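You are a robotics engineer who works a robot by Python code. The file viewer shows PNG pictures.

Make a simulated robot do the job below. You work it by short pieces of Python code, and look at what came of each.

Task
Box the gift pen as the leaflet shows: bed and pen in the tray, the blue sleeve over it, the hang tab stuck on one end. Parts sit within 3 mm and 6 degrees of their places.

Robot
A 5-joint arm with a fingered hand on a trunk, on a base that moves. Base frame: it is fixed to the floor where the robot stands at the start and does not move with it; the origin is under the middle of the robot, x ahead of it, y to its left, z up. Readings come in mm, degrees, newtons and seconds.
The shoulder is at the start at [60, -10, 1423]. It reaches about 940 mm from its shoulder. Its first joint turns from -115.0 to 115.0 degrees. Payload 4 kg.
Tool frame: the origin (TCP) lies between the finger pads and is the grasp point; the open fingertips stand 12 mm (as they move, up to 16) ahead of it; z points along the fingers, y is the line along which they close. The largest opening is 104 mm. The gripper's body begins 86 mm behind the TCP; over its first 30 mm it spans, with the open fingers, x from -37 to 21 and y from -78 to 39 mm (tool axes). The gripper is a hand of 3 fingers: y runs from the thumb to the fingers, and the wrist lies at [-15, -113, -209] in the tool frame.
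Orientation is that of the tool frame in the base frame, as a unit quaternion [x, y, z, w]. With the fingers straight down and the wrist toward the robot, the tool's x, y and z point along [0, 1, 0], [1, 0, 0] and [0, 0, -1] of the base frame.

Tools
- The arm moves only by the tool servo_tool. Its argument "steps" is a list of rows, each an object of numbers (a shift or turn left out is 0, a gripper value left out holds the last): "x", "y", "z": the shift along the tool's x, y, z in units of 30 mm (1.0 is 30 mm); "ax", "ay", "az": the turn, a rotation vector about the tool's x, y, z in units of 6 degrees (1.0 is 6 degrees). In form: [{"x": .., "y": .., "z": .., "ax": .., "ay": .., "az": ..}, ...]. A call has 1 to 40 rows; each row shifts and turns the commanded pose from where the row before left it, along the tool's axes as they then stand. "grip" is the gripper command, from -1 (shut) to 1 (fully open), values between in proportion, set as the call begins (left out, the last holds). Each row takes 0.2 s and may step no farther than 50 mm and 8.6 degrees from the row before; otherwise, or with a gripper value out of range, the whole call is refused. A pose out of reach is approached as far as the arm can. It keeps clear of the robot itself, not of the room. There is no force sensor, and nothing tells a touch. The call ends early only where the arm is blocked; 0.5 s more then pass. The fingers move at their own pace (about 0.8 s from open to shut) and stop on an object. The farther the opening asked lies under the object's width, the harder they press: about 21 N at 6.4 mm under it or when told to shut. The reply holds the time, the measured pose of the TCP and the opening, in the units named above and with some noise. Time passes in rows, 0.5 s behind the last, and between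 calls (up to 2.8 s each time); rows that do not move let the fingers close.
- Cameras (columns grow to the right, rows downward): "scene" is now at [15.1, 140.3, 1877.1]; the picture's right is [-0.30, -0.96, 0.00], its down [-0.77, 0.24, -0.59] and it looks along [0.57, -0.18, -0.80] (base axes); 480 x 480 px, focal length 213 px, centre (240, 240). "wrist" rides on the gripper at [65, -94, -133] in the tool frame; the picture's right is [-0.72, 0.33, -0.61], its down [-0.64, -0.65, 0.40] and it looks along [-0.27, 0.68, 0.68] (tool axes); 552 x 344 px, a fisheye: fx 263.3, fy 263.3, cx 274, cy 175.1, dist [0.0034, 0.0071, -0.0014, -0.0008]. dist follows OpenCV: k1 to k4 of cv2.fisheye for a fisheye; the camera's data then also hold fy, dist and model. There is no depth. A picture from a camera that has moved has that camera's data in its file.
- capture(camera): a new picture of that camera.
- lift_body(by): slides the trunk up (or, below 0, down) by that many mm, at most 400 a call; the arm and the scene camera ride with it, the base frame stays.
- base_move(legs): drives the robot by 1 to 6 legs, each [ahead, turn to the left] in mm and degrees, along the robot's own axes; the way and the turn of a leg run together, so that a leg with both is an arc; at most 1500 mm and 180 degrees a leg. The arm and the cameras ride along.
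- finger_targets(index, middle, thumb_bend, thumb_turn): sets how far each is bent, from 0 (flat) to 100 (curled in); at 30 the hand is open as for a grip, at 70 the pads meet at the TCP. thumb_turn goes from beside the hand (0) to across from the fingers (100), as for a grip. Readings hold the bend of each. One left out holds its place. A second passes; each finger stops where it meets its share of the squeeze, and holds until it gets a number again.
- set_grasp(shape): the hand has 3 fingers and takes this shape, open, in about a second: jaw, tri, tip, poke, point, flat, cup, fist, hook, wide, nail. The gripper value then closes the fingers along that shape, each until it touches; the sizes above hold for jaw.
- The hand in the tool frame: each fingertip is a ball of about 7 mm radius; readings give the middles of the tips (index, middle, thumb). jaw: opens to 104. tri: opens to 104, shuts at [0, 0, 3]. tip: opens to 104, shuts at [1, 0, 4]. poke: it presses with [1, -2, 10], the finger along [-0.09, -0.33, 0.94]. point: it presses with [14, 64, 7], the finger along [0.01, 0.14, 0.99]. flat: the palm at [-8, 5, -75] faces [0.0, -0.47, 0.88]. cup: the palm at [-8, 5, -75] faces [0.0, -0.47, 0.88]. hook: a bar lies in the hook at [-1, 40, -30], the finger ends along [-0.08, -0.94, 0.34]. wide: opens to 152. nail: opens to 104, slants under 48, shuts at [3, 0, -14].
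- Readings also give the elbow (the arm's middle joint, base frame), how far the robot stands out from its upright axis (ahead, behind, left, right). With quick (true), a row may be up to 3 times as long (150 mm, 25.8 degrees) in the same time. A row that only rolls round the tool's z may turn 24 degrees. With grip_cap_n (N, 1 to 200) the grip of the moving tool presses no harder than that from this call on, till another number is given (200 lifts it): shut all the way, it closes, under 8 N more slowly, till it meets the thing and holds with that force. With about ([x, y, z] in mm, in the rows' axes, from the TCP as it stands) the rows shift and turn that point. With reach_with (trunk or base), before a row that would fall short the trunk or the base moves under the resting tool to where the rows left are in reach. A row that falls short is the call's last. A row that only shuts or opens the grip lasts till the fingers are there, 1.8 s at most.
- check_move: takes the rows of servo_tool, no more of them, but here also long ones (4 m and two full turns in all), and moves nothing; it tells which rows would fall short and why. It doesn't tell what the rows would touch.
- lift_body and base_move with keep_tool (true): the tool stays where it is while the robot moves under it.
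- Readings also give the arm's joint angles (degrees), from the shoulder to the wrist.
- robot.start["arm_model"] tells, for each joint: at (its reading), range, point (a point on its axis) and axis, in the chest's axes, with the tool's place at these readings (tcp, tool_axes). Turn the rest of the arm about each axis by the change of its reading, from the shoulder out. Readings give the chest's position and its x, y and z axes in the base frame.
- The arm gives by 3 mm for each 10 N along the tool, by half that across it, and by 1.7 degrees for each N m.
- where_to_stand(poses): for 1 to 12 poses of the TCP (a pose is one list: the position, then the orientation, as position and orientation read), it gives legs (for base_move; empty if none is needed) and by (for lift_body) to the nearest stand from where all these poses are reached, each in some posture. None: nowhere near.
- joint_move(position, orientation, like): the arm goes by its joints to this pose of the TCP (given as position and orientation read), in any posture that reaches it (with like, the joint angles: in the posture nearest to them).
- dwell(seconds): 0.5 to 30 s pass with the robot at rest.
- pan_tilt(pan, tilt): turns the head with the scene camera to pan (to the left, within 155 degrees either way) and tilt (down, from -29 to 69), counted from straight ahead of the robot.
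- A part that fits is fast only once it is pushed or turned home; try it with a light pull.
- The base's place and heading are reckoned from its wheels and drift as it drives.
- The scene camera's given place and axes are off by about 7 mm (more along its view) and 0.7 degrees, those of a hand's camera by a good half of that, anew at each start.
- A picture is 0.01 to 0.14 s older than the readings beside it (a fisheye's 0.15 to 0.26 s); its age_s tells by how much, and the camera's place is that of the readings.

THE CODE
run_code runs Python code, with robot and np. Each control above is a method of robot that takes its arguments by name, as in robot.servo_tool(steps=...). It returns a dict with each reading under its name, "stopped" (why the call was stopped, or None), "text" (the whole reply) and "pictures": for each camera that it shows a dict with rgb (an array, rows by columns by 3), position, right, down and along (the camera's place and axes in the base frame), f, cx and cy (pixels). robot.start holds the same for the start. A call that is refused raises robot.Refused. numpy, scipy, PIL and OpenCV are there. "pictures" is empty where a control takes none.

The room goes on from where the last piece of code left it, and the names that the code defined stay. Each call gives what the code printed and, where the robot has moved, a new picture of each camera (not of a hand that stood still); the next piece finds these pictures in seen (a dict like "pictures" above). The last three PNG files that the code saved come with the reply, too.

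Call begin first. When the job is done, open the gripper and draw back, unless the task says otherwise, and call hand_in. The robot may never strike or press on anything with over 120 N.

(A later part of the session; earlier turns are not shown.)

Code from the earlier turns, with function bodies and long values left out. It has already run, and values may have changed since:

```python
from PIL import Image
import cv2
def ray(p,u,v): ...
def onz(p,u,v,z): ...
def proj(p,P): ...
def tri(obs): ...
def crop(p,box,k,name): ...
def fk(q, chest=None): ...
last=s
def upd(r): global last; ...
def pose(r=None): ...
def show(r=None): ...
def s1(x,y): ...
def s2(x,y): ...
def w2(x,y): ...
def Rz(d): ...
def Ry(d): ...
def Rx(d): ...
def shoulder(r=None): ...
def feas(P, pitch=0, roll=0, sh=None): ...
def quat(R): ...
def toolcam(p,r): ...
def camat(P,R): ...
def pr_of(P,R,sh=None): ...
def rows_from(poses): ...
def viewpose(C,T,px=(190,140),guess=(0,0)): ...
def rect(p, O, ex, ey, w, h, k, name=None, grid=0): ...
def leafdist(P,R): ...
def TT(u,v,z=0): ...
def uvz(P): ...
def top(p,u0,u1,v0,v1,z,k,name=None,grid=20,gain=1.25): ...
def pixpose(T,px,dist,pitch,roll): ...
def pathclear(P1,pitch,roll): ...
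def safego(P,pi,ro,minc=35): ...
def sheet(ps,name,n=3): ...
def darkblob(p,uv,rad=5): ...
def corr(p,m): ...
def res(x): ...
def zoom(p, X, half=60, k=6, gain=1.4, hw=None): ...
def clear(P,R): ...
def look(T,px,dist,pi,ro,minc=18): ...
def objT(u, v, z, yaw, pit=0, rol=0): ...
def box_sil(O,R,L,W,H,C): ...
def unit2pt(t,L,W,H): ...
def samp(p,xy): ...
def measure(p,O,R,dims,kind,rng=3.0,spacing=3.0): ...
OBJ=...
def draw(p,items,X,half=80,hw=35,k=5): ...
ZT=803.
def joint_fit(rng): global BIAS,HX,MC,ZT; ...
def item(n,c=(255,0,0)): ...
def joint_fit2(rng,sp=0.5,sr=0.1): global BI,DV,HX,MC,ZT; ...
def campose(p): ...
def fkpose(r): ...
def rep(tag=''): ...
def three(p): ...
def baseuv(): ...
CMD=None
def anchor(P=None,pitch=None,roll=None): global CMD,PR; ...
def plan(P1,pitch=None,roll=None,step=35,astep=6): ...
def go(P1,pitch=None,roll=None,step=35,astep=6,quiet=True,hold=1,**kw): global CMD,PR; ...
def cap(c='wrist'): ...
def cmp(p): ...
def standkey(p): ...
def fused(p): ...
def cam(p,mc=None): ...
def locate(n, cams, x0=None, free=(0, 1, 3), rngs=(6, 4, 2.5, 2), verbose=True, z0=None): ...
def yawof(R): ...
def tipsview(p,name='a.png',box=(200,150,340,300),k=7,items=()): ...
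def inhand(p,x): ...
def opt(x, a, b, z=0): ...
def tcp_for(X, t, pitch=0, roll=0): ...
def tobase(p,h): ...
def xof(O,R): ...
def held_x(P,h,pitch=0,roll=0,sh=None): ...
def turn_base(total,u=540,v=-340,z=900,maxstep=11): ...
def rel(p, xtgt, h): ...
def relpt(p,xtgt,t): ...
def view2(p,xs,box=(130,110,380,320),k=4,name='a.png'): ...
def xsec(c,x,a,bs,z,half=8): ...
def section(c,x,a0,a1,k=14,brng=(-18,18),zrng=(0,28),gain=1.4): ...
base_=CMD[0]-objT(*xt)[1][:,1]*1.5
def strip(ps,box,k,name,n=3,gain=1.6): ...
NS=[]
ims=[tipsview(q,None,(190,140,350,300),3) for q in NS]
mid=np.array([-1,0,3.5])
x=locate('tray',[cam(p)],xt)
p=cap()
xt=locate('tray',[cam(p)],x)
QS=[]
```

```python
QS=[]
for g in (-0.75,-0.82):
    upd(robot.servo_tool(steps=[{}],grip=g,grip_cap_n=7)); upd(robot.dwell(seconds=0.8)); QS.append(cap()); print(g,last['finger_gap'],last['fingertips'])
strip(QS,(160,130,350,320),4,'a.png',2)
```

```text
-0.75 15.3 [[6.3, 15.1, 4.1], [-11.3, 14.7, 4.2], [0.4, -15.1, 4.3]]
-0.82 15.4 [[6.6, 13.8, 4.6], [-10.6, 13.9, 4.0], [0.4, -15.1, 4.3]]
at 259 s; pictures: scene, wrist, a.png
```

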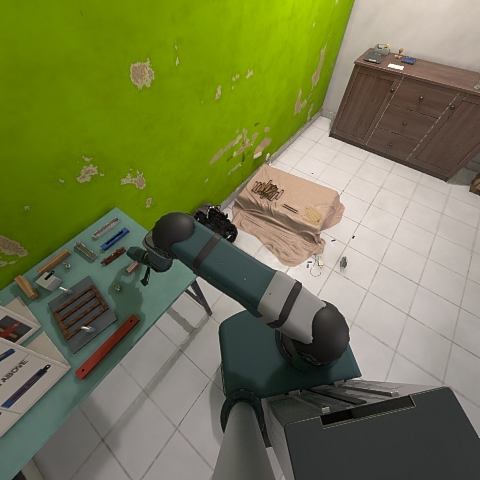

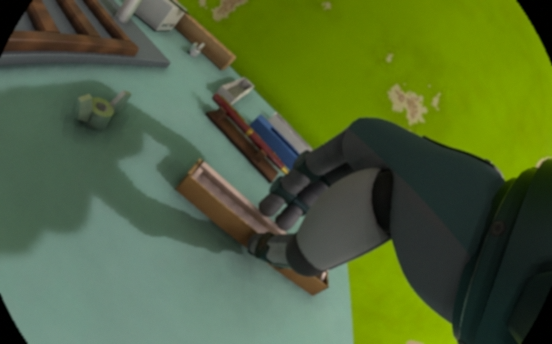

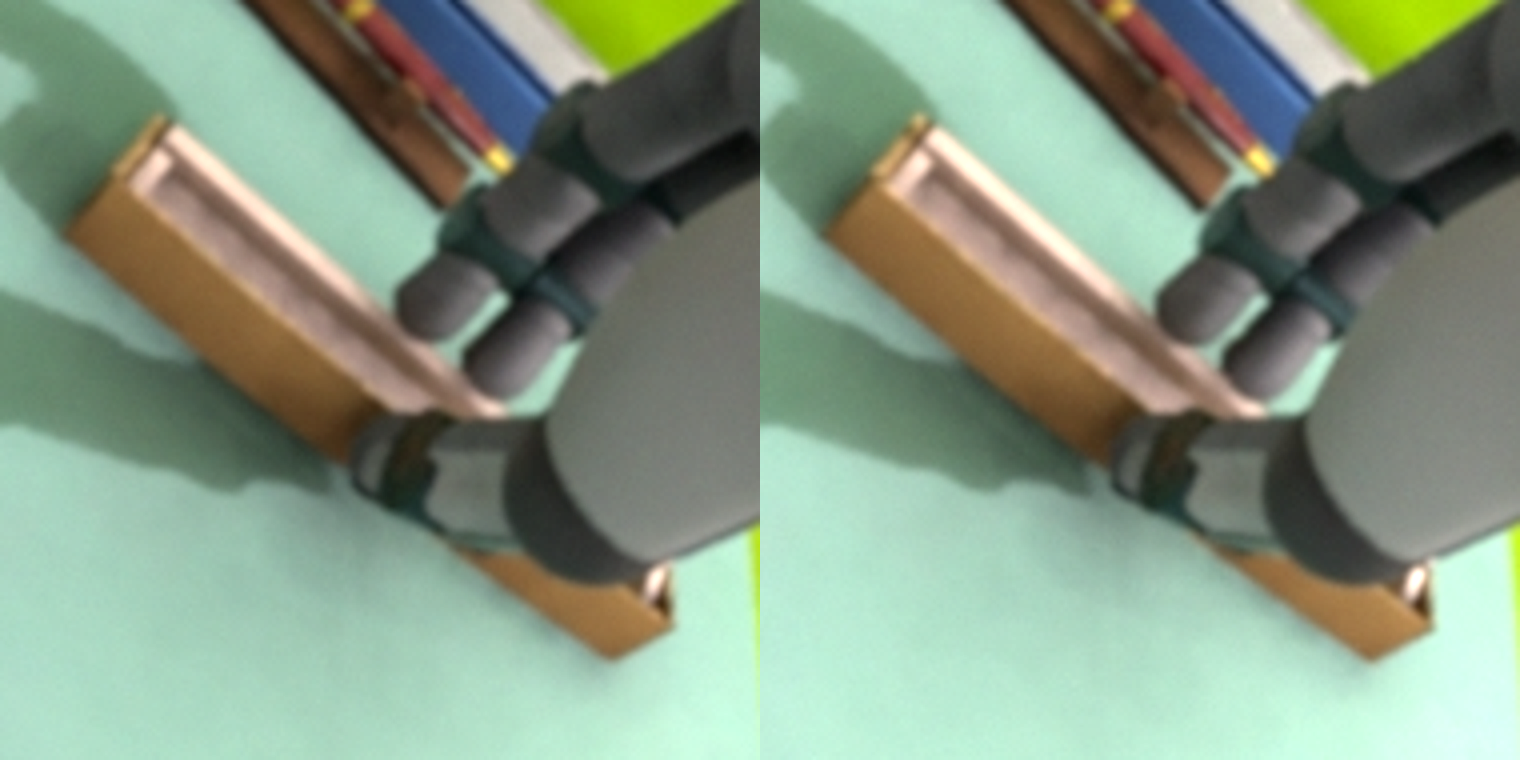

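```python
tth=np.array([0.3,-15,3.5]); Xth=CMD[0]+CMD[1]@tth
QS=[]
for pi in (-25,-28,-31):
    go(tcp_for(Xth,tth,pi,0),pi,0,astep=1.5,hold=3); QS.append(cap()); print(pi,last['finger_gap'],last['fingertips'])
strip(QS,(160,130,350,320),3,'a.png',3)
```

```text
-25 15.4 [[5.9, 13.4, 2.9], [-10.6, 13.9, 4.0], [0.1, -13.4, 3.2]]
-28 12.3 [[5.3, 12.1, 4.0], [-10.6, 13.9, 4.0], [-0.2, -11.5, 2.2]]
-31 11.5 [[5.9, 11.9, 2.3], [-10.6, 13.9, 4.0], [-0.2, -11.5, 2.2]]
at 263 s; pictures: scene, wrist, a.png
```

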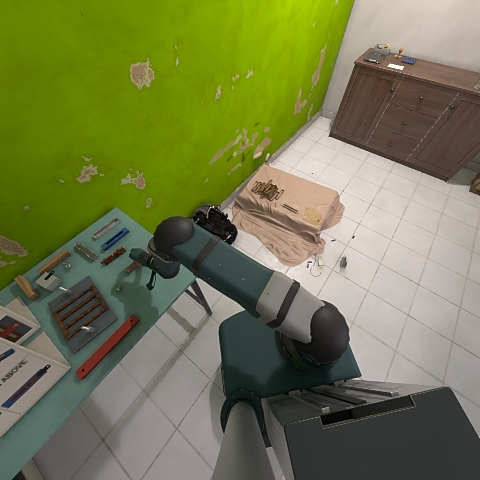

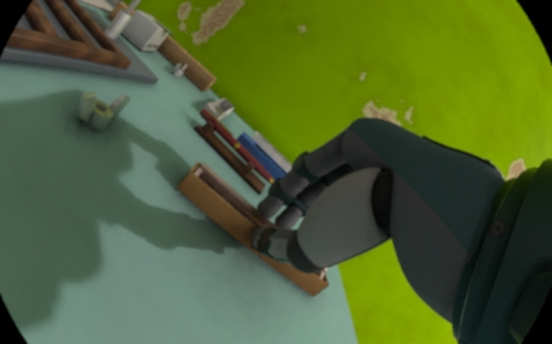

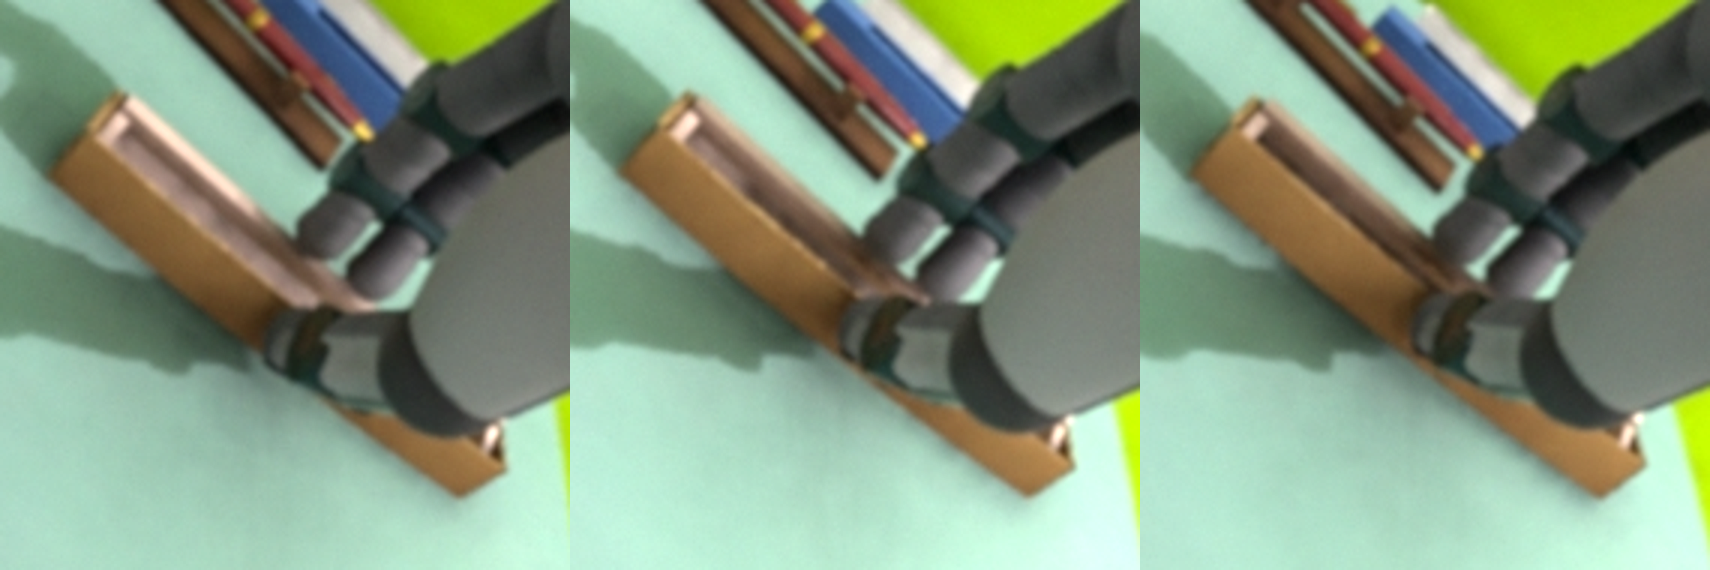

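```python
def bedsec(im,thd,lift=0,col=(255,0,0)):
    th_=np.radians(thd); e1=np.array([np.cos(th_),np.sin(th_)]); e2=np.array([-np.sin(th_),np.cos(th_)]); o_=np.array([-10.6+9*np.sin(th_),1+lift])
    cv2.polylines(im,[np.array([section.px(*(o_+i*e1+j*e2)) for i,j in [(0,0),(20.5,0),(20.5,9),(17,9),(17,2),(3.5,2),(3.5,9),(0,9)]])],True,col,1)
p=QS[-1]; c=cam(p); x=locate('tray',[c],xt); x6=locate('tray',[c],x,free=(0,1,2,3,5))
print([relpt(p,x,np.array(t)) for t in last['fingertips']])
im=section(c,x,35,50,k=20); bedsec(im,60); bedsec(im,75,col=(0,255,0)); bedsec(im,90,col=(255,0,255))
Image.fromarray(im).save('a.png')
```

```text
tray [ 614.87 -336.35  799.84    2.28    0.      0.  ] n 93 mad 0.25
tray [ 616.   -336.41  800.05    2.37    0.     -4.95] n 95 mad 0.16
[array([ 8.19, -0.03, 28.13]), array([-8.13,  3.49, 27.66]), array([  0.99, -19.8 ,  16.22])]
at 263 s; pictures: a.png
```

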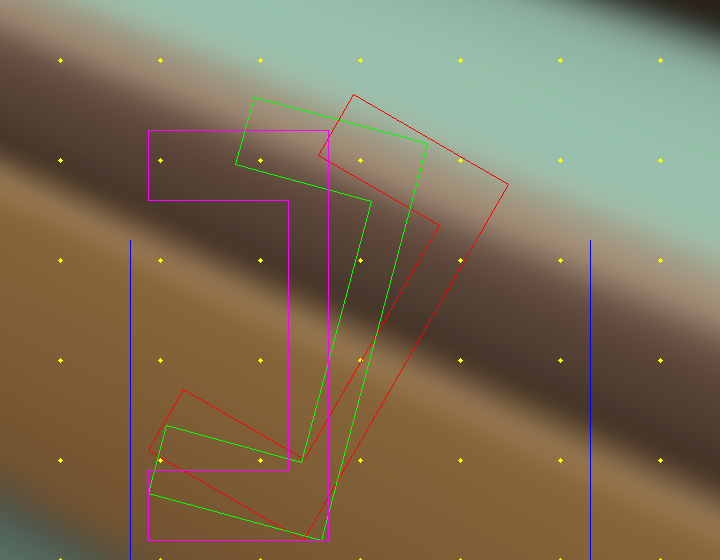

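```python
tth2=np.array([0.3,-10,3.2]); Xth2=CMD[0]+CMD[1]@np.array([0.3,-11.5,3.2])
go(tcp_for(Xth2-[0,0,0.7],tth2,-35,0),-35,0,astep=1,hold=4,grip=-0.93); p=cap(); print(last['finger_gap'],last['fingertips'])
upd(robot.servo_tool(steps=[{}],grip=-0.6)); upd(robot.dwell(seconds=0.5)); p2=cap()
go(CMD[0]+[0,0,25],step=6)
go(TT(600,-410,885),25,0,hold=2); p3=cap()
go(TT(590,-420,865),0,0,hold=2); p4=cap()
strip([p,p2],(160,130,350,320),3,'a.png',2)
xt=locate('tray',[cam(p4)],xt)
Image.fromarray(np.vstack([zoom(cam(q),opt(xt,0,0,10),80,7,hw=24) for q in (p3,p4)])).save('b.png')
```

```text
11.1 [[5.9, 11.9, 2.3], [-11.3, 13.9, 4.9], [0.1, -9.7, 1.3]]
tray [ 614.05 -337.03  799.84    1.74    0.      0.  ] n 79 mad 0.21
at 273 s; pictures: scene, wrist, a.png, b.png
```

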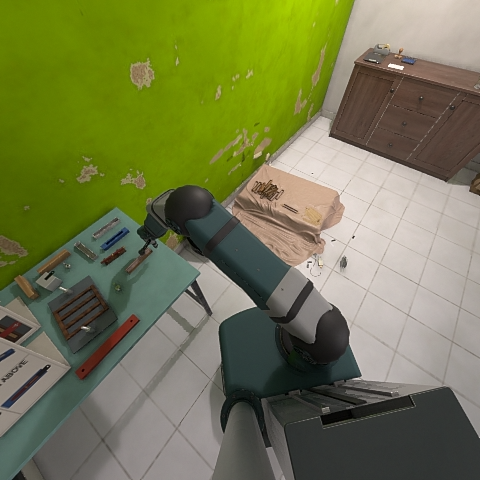

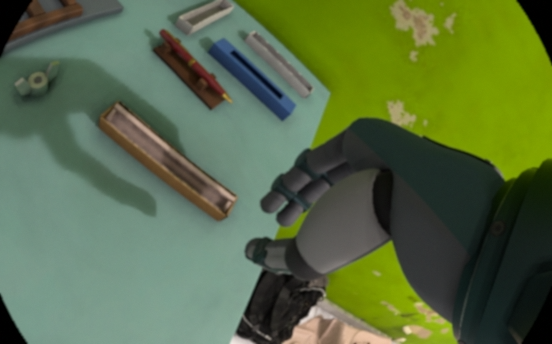

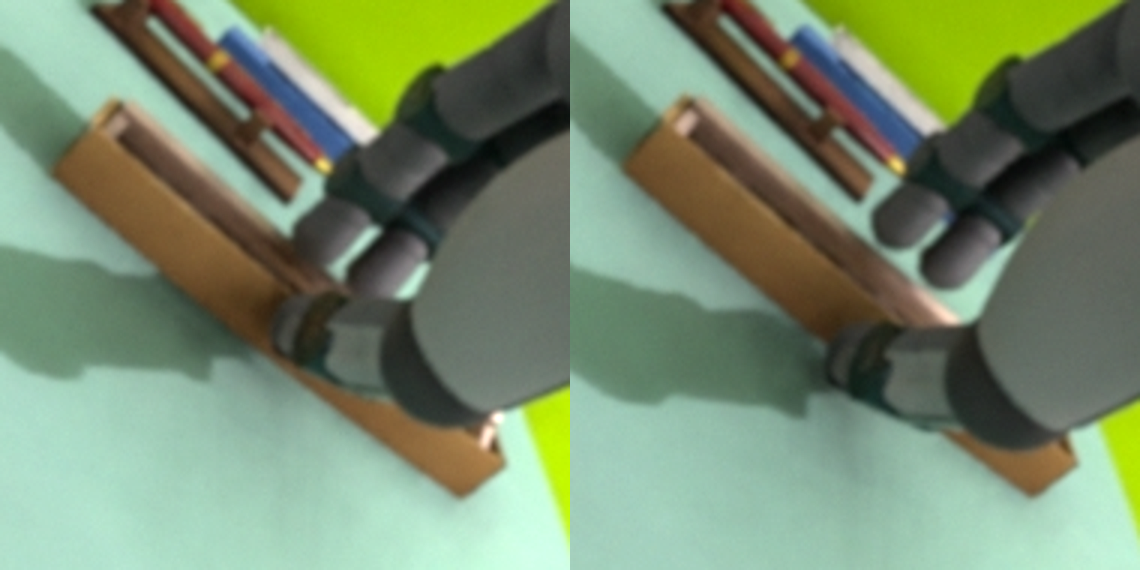

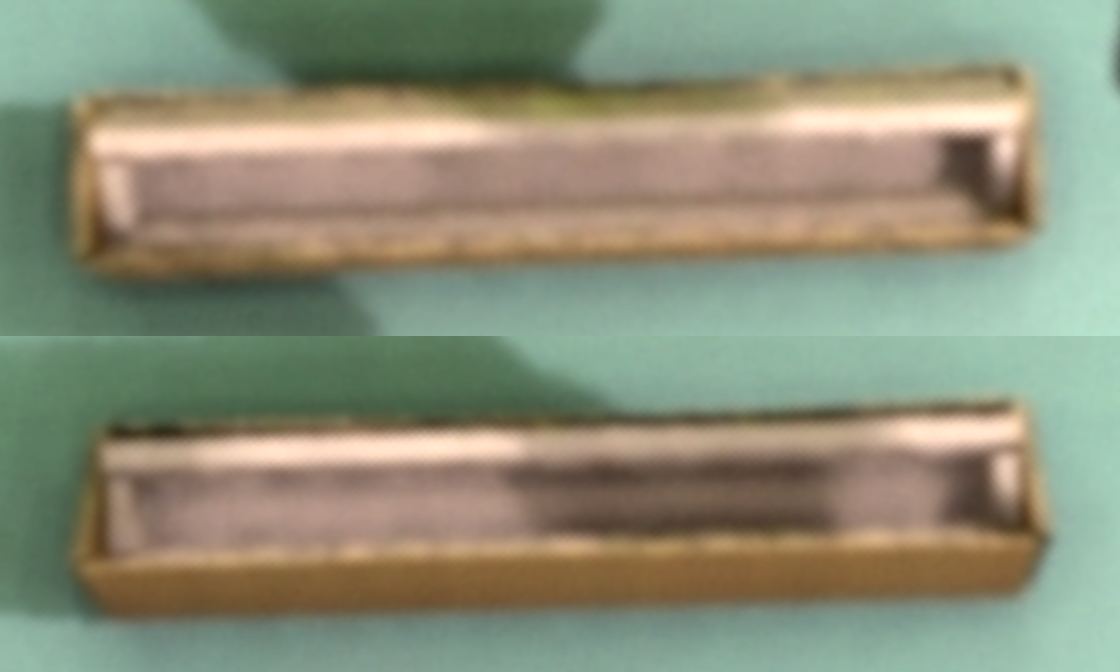

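```python
upd(robot.servo_tool(steps=[{}],grip=0.0,grip_cap_n=20)); upd(robot.dwell(seconds=0.5)); print(last['fingertips'])
ft=np.array([-2.5,32.3,3.8]); PI=6
go(tcp_for(opt(xt,0,15,50),ft,PI,0),PI,0,step=20)
go(tcp_for(opt(xt,0,13,32),ft,PI,0),step=6,hold=2)
p=cap(); x=locate('tray',[cam(p)],xt); e=relpt(p,x,ft); print(e)
im=section(cam(p),x,35,50,k=20); bedsec(im,48); Image.fromarray(im).save('b.png')
view2(p,[(*objT(*x),OBJ['tray']['d'],(0,0,255))],box=(160,110,350,300))
```

```text
[[5.6, 33.0, 3.7], [-11.2, 32.6, 4.3], [-0.1, -34.5, 2.5]]
tray [ 614.09 -335.25  799.84    1.73    0.      0.  ] n 61 mad 0.15
[-0.99 12.88 31.66]
at 278 s; pictures: scene, wrist, b.png, a.png
```

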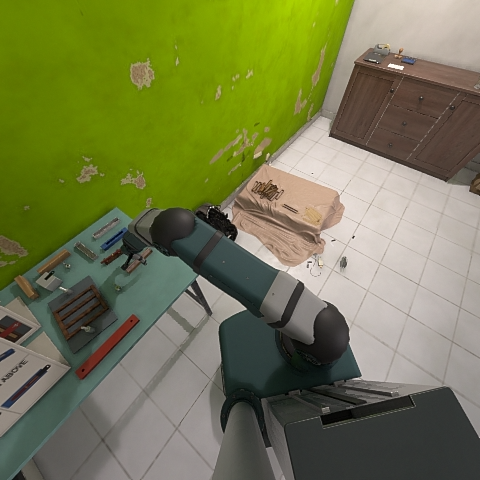

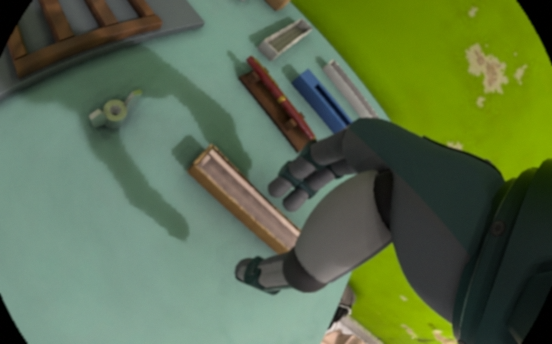

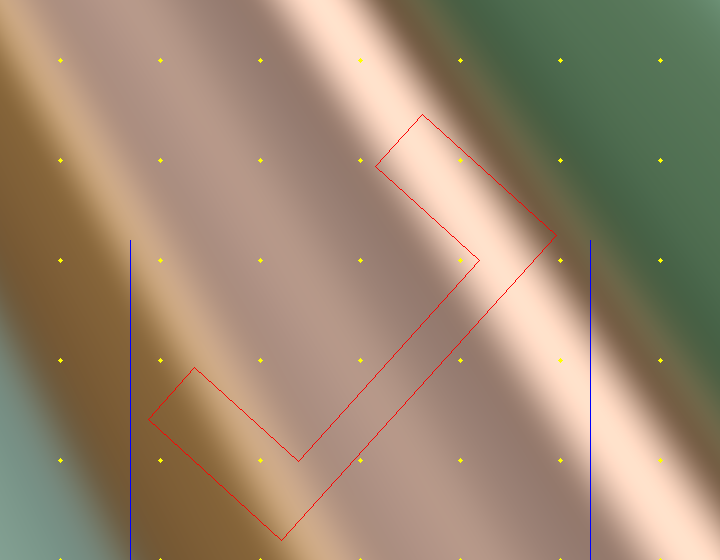

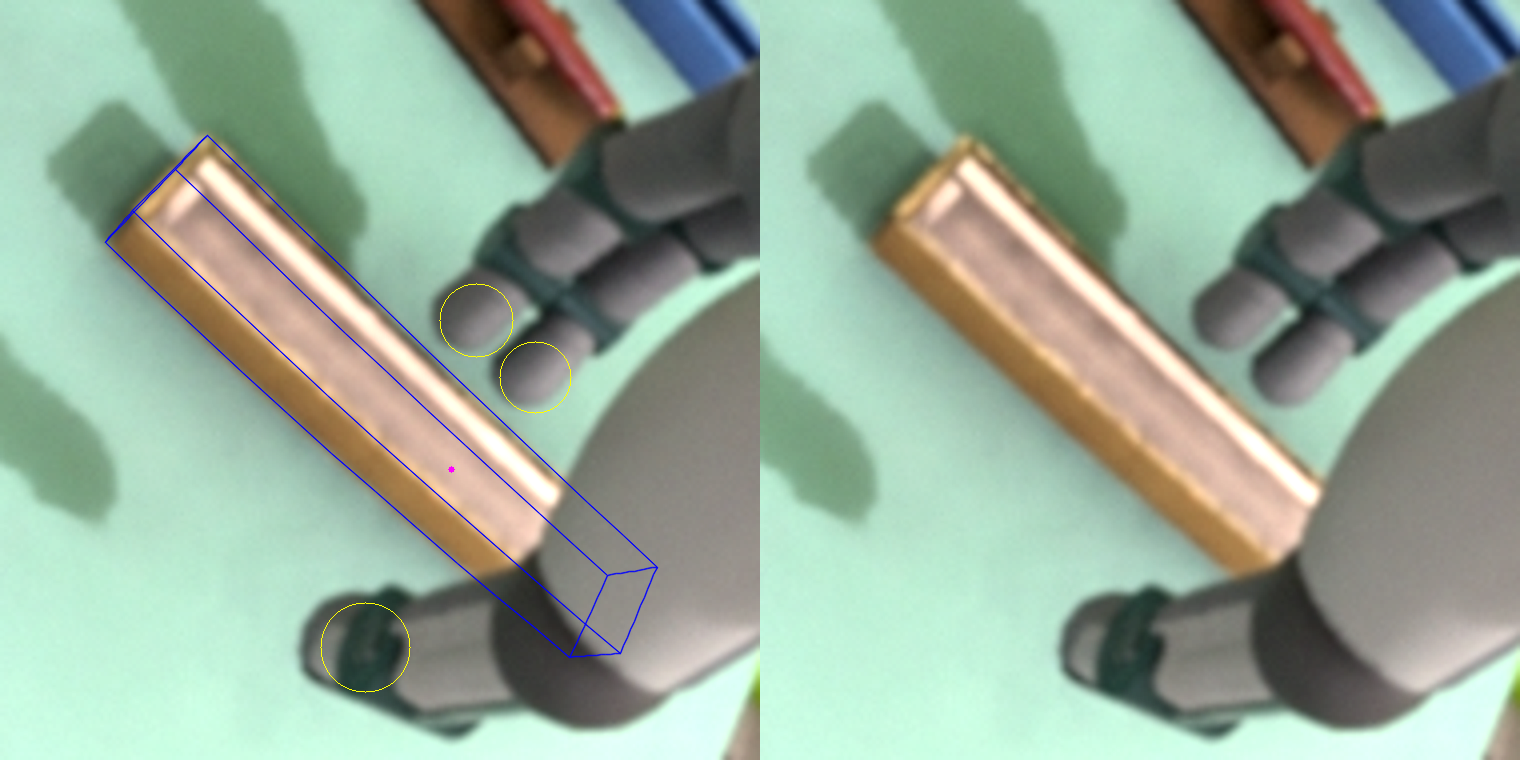

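```python
xt=x.copy(); P00=CMD[0].copy(); e0=e.copy(); Rt=objT(*xt)[1]
def to_ab(b,z,a=0,step=2,hold=1): go(P00+Rt@np.array([a,-(b-e0[1]),z-e0[2]]),step=step,hold=hold)
QS=[]
for b,z in [(13,25.5),(10,25.7),(7.5,26.7),(5,27.3),(2,27.6),(-2,27.6)]:
    to_ab(b,z); p=cap(); QS.append(p); x=locate('tray',[cam(p)],x,verbose=False,rngs=(4,2.5,2)); print(b,z,relpt(p,x,ft),x[[0,1,3]],'lag %.1f'%(fused(p)[0][2]-CMD[0][2]))
strip(QS,(170,120,340,280),3,'a.png',3)
```

```text
13 25.5 [-0.87 13.92 25.5 ] [ 612.16 -335.87    1.81] lag -0.3
10 25.7 [-0.62 11.06 26.14] [ 612.76 -336.37    1.76] lag 0.1
7.5 26.7 [-0.91  8.78 26.75] [ 612.33 -335.      1.63] lag -0.3
5 27.3 [-0.4   7.97 27.86] [ 611.19 -335.92    1.14] lag 0.2
2 27.6 [-0.71  8.11 27.7 ] [ 607.41 -336.77    0.65] lag -0.3
-2 27.6 [-0.88  7.88 27.96] [ 603.61 -336.68    0.18] lag -0.0
at 283 s; pictures: scene, wrist, a.png
```

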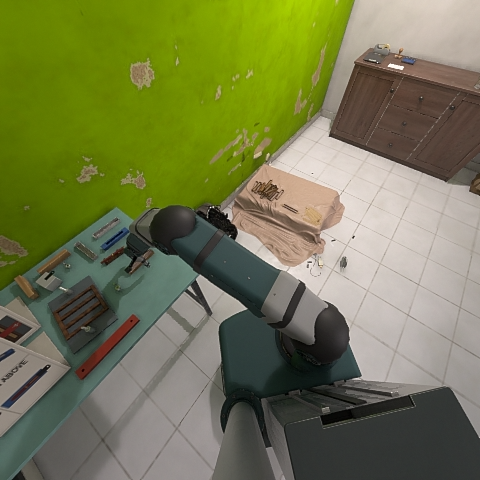

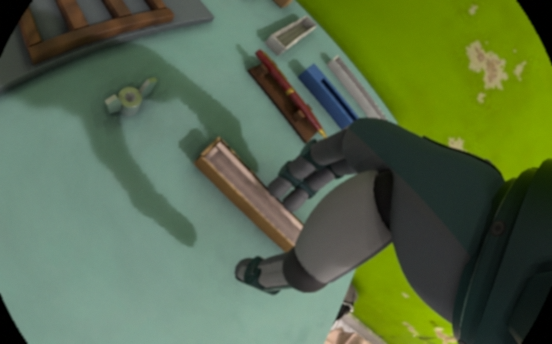

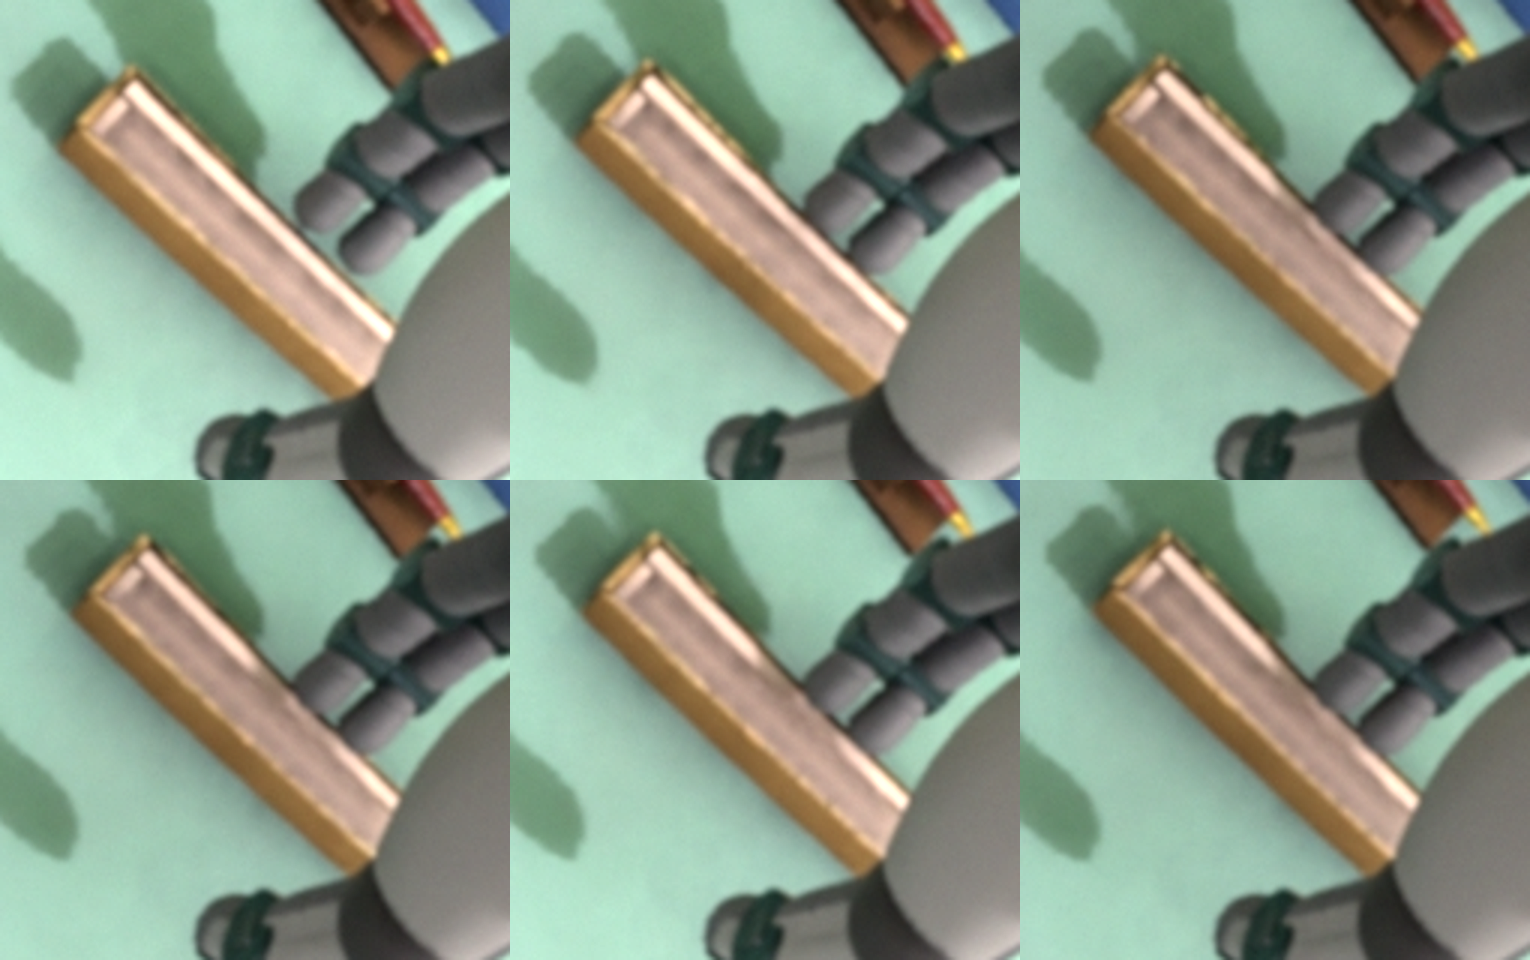

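```python
to_ab(6,28,step=3); p=cap(); xt=locate('tray',[cam(p)],x,rngs=(4,2.5,2)); e0=relpt(p,xt,ft); P00=CMD[0].copy(); Rt=objT(*xt)[1]; print(e0)
to_ab(16,24); x=xt.copy()
QS=[]
for b,z in [(12,23.7),(9,23.7),(5,24.9),(1,26.0),(-3,27.0),(-7,27.6),(-11,28.0),(-15,28.2)]:
    to_ab(b,z,step=1.5); p=cap(); QS.append(p); x=locate('tray',[cam(p)],x,verbose=False,rngs=(6,4,2.5,2)); print(b,z,relpt(p,x,ft),x[[0,1,3]],'lag %.1f'%(fused(p)[0][2]-CMD[0][2]))
strip(QS,(170,120,340,280),3,'a.png',3)
```

```text
tray [ 604.87 -335.64  799.84   -0.23    0.      0.  ] n 54 mad 0.16
[-0.56 14.18 28.08]
12 23.7 [-1.54 13.95 23.21] [ 602.95 -335.59   -0.1 ] lag -0.8
9 23.7 [-1.03 13.87 23.74] [ 601.01 -336.85   -0.24] lag -0.3
5 24.9 [-1.51 13.2  25.61] [ 597.11 -336.03   -0.77] lag 0.4
1 26.0 [-0.93 10.52 25.98] [ 595.68 -336.1    -0.16] lag -0.3
-3 27.0 [-1.03  8.42 27.05] [ 593.86 -336.42    0.33] lag -0.3
-7 27.6 [-1.31  8.29 27.22] [ 589.59 -336.14   -0.03] lag -0.7
-11 28.0 [-1.29  8.03 27.76] [ 585.57 -336.01   -1.04] lag -0.5
-15 28.2 [-0.93  7.29 28.85] [ 584.07 -336.27   -1.62] lag 0.3
at 292 s; pictures: scene, wrist, a.png
```

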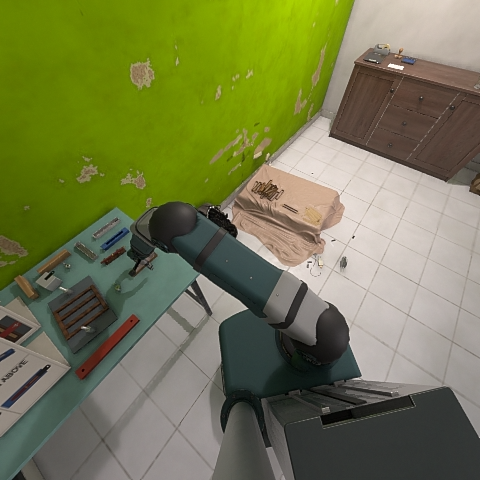

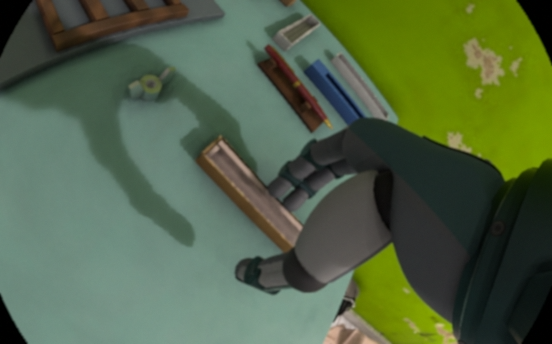

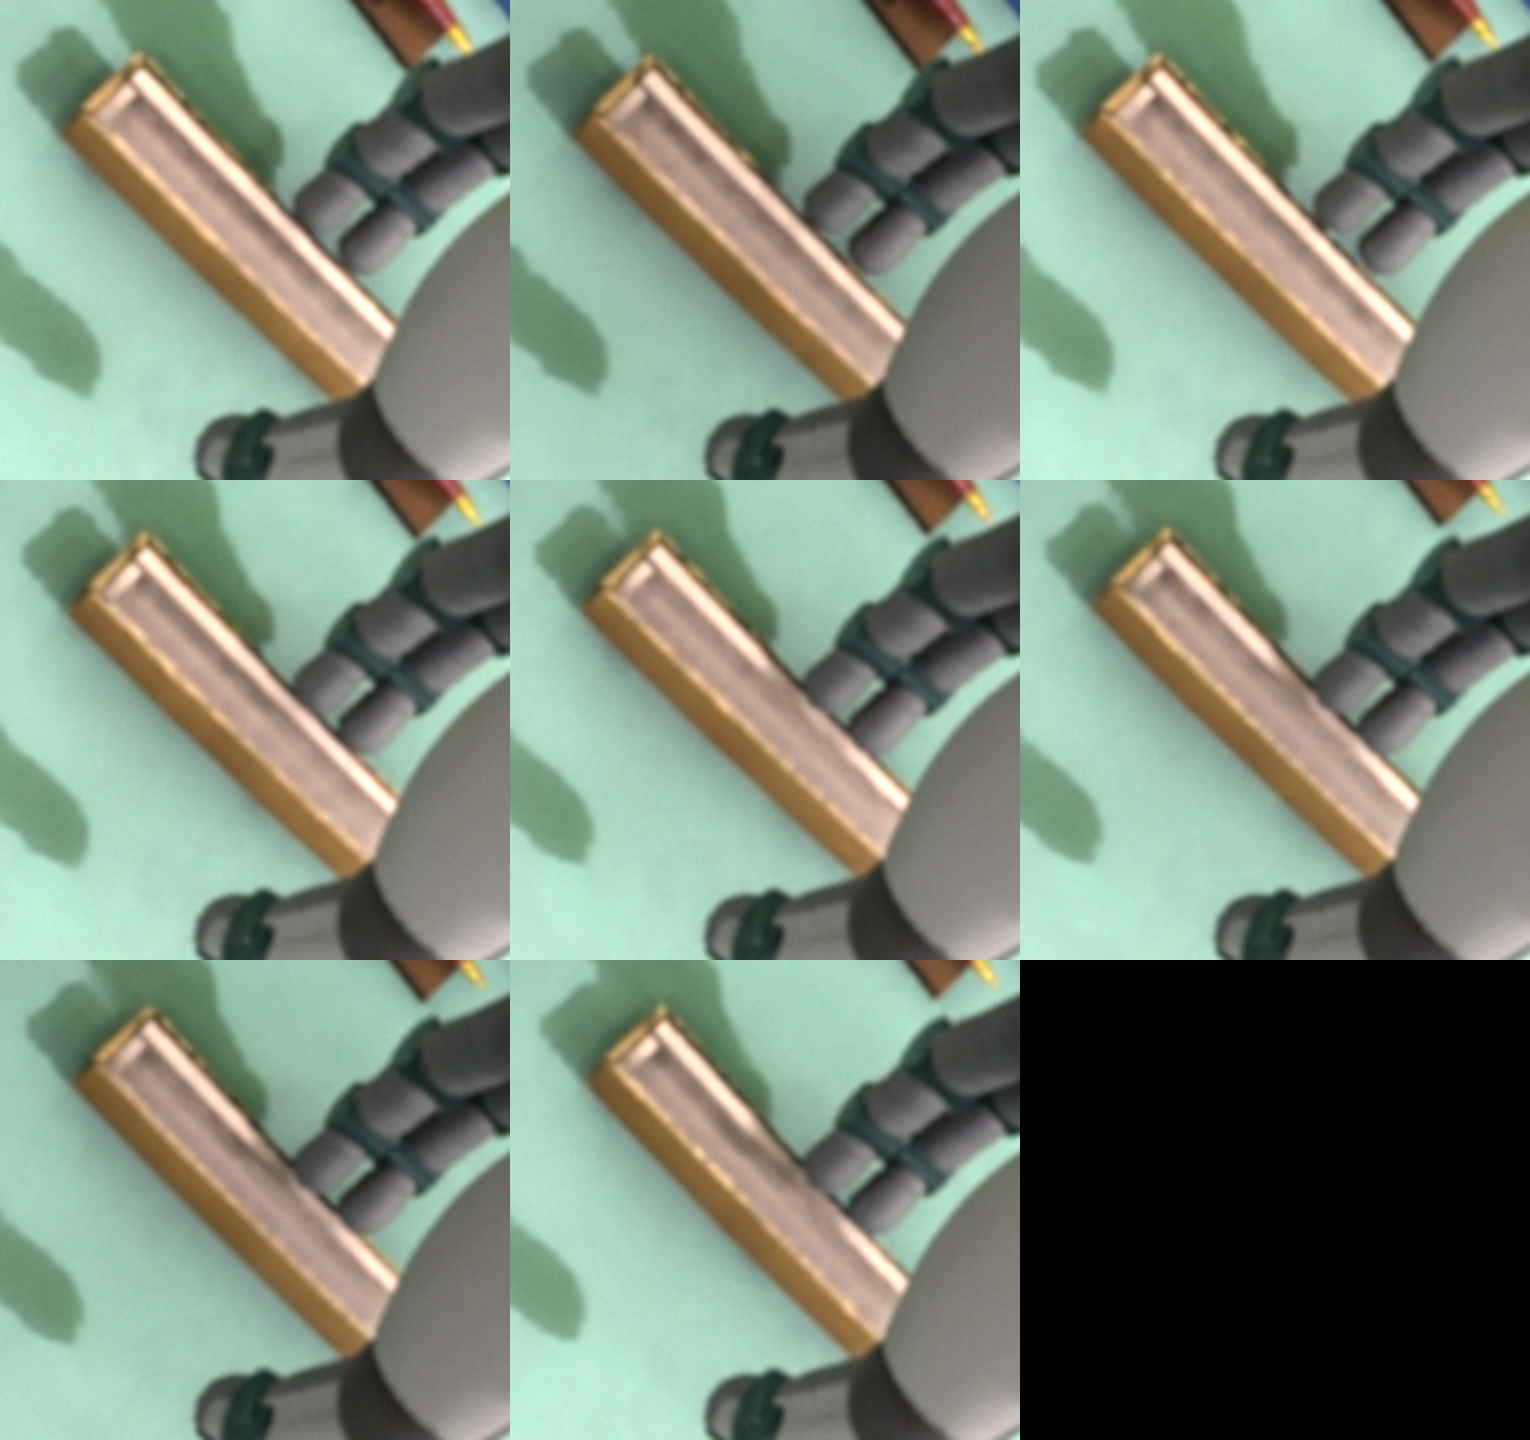

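```python
go(CMD[0]+Rt@[0,-4,25],step=6)
xt=x.copy()
go(tcp_for(opt(xt,0,-3.8,55),mid,-22,0),-22,0,step=20,hold=2,grip=-0.4,grip_cap_n=7)
p=cap(); xt=locate('tray',[cam(p)],xt); print(relpt(p,xt,mid),yawof(CMD[1]))
go(tcp_for(opt(xt,0,-3.8,28),mid,-22,0),step=6); go(tcp_for(opt(xt,0,-3.8,19),mid,-22,0),step=3,hold=2)
p=cap(); xt=locate('tray',[cam(p)],xt); e=relpt(p,xt,mid); print(e)
go(CMD[0]+objT(*xt)[1]@[0,-(-3.5-e[1]),18.3-e[2]],step=2)
upd(robot.servo_tool(steps=[{}],grip=-0.82,grip_cap_n=7)); upd(robot.dwell(seconds=1.0)); QS=[cap()]; print(last['finger_gap'],last['fingertips'])
xt=locate('tray',[cam(QS[0])],xt)
Xth=CMD[0]+CMD[1]@tth
for pi in (-26,-30):
    go(tcp_for(Xth,tth,pi,0),pi,0,astep=1.5,hold=4); QS.append(cap()); print(pi,last['finger_gap'],last['fingertips'])
def state(p):
    c=cam(p); x=locate('tray',[c],xt); x6=locate('tray',[c],x,free=(0,1,2,3,5))
    print([relpt(p,x6,np.array(t)) for t in p['reading']['fingertips']])
    im=section(c,x6,35,50,k=14); bedsec(im,60); bedsec(im,75,col=(0,255,0)); bedsec(im,90,col=(255,0,255)); return im
Image.fromarray(np.hstack([state(q) for q in QS])).save('b.png')
strip(QS,(160,130,350,320),3,'a.png',3)
```

```text
tray [ 583.98 -336.45  799.84   -1.96    0.      0.  ] n 100 mad 0.25
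[ 0.37 -4.61 55.56] 5.7414022172021655
tray [ 584.44 -336.36  799.84   -1.93    0.      0.  ] n 91 mad 0.26
[ 0.26 -5.28 19.12]
14.8 [[5.6, 13.3, 3.2], [-10.8, 12.4, 3.4], [0.4, -15.8, 3.3]]
tray [ 585.24 -336.58  799.84   -1.22    0.      0.  ] n 89 mad 0.56
-26 15.2 [[5.6, 13.3, 3.2], [-10.8, 12.4, 3.4], [0.0, -14.5, 4.0]]
-30 15.2 [[6.2, 12.6, 4.4], [-10.8, 12.4, 3.4], [0.1, -13.7, 1.9]]
tray [ 585.23 -336.57  799.84   -1.21    0.      0.  ] n 89 mad 0.56
tray [ 586.46 -336.61  799.67   -1.06    0.     -5.21] n 87 mad 0.14
[array([ 8.12,  8.4 , 24.33]), array([-8.26,  9.47, 23.63]), array([ -0.09, -18.67,  15.75])]
tray [ 584.86 -337.96  799.84   -0.44    0.      0.  ] n 85 mad 0.56
tray [ 587.22 -338.12  799.61   -0.36    0.     -8.29] n 90 mad 0.18
[array([ 7.9 ,  7.87, 24.72]), array([-8.49,  8.79, 24.03]), array([ -0.28, -17.63,  15.37])]
tray [ 585.5  -337.04  799.84    0.63    0.      0.  ] n 67 mad 0.34
tray [ 589.15 -337.19  799.5     0.46    0.     -9.87] n 88 mad 0.21
[array([ 8.52,  5.59, 25.57]), array([-8.47,  6.6 , 26.21]), array([  0.22, -19.31,  18.77])]
at 303 s; pictures: scene, wrist, b.png, a.png
```

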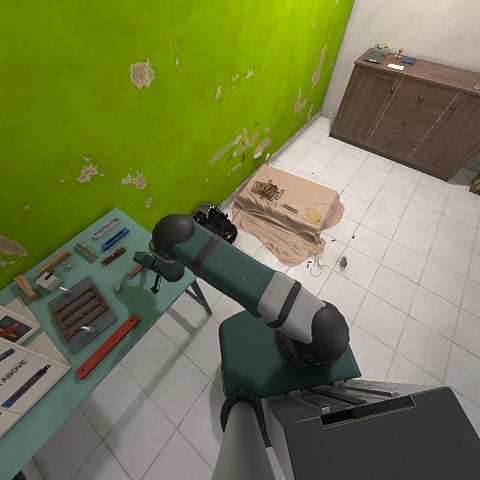

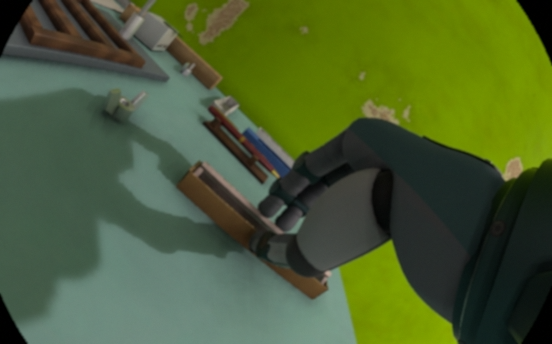

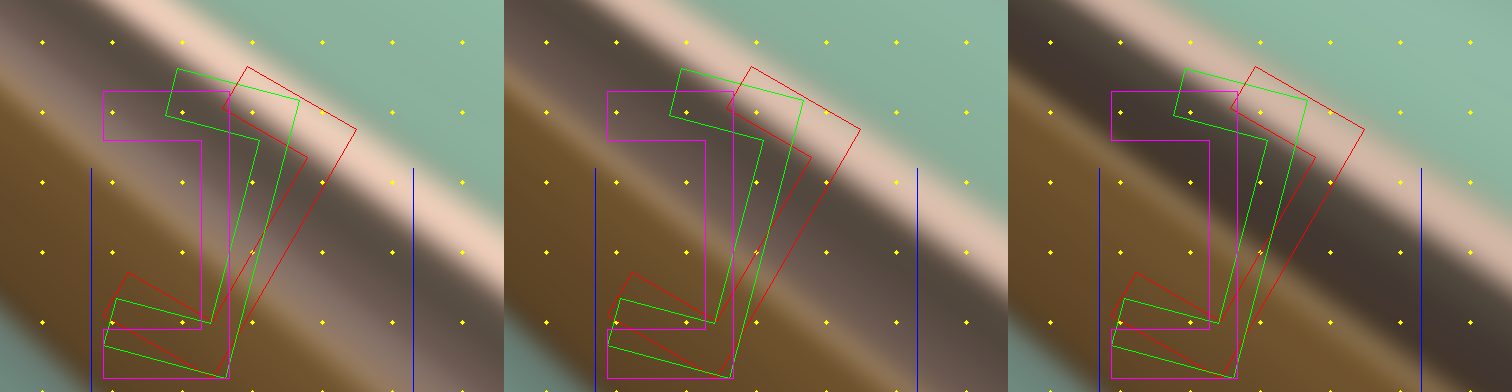

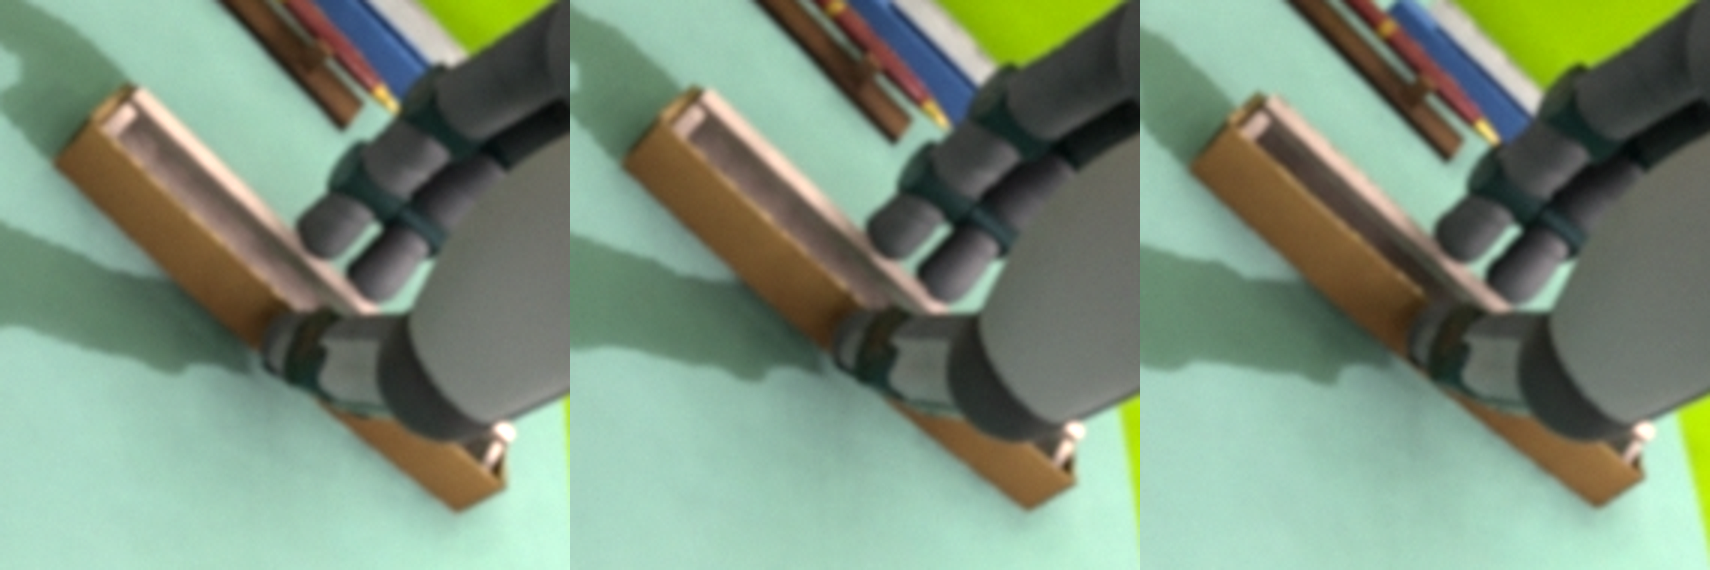

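```python
P00=CMD[0].copy(); Rt=objT(*xt)[1]; QS=[]
for db,dz in [(1.5,-1.5),(5,-2.2),(9,-2.2)]:
    go(P00+Rt@[0,db,dz],step=1.2,hold=2); QS.append(cap()); print(last['finger_gap'],'lag %.1f'%(fused(QS[-1])[0][2]-CMD[0][2]))
Image.fromarray(np.hstack([state(q) for q in QS])).save('b.png')
strip(QS,(160,130,350,320),3,'a.png',3)
```

```text
15.3 lag 1.4
14.9 lag 2.7
15.0 lag 2.5
tray [ 585.39 -337.13  799.84    0.55    0.      0.  ] n 71 mad 0.30
tray [ 589.01 -337.3   799.46    0.39    0.     -9.61] n 87 mad 0.22
[array([ 8.24,  5.18, 25.35]), array([-8.75,  6.2 , 25.97]), array([ -0.07, -19.66,  18.35])]
tray [ 584.79 -337.97  799.84    0.49    0.      0.  ] n 63 mad 0.28
tray [ 587.36 -337.9   800.09    0.32    0.     -9.26] n 87 mad 0.19
[array([ 8.16,  5.04, 26.94]), array([-8.7 ,  5.09, 26.23]), array([ -0.65, -19.26,  18.91])]
tray [ 579.83 -336.99  799.84    1.4     0.      0.  ] n 66 mad 0.25
tray [ 582.36 -337.07  800.      1.25    0.     -8.74] n 87 mad 0.21
[array([ 8.48,  3.55, 26.71]), array([-8.51,  5.69, 26.42]), array([  0.13, -19.36,  18.62])]
at 307 s; pictures: scene, wrist, b.png, a.png
```

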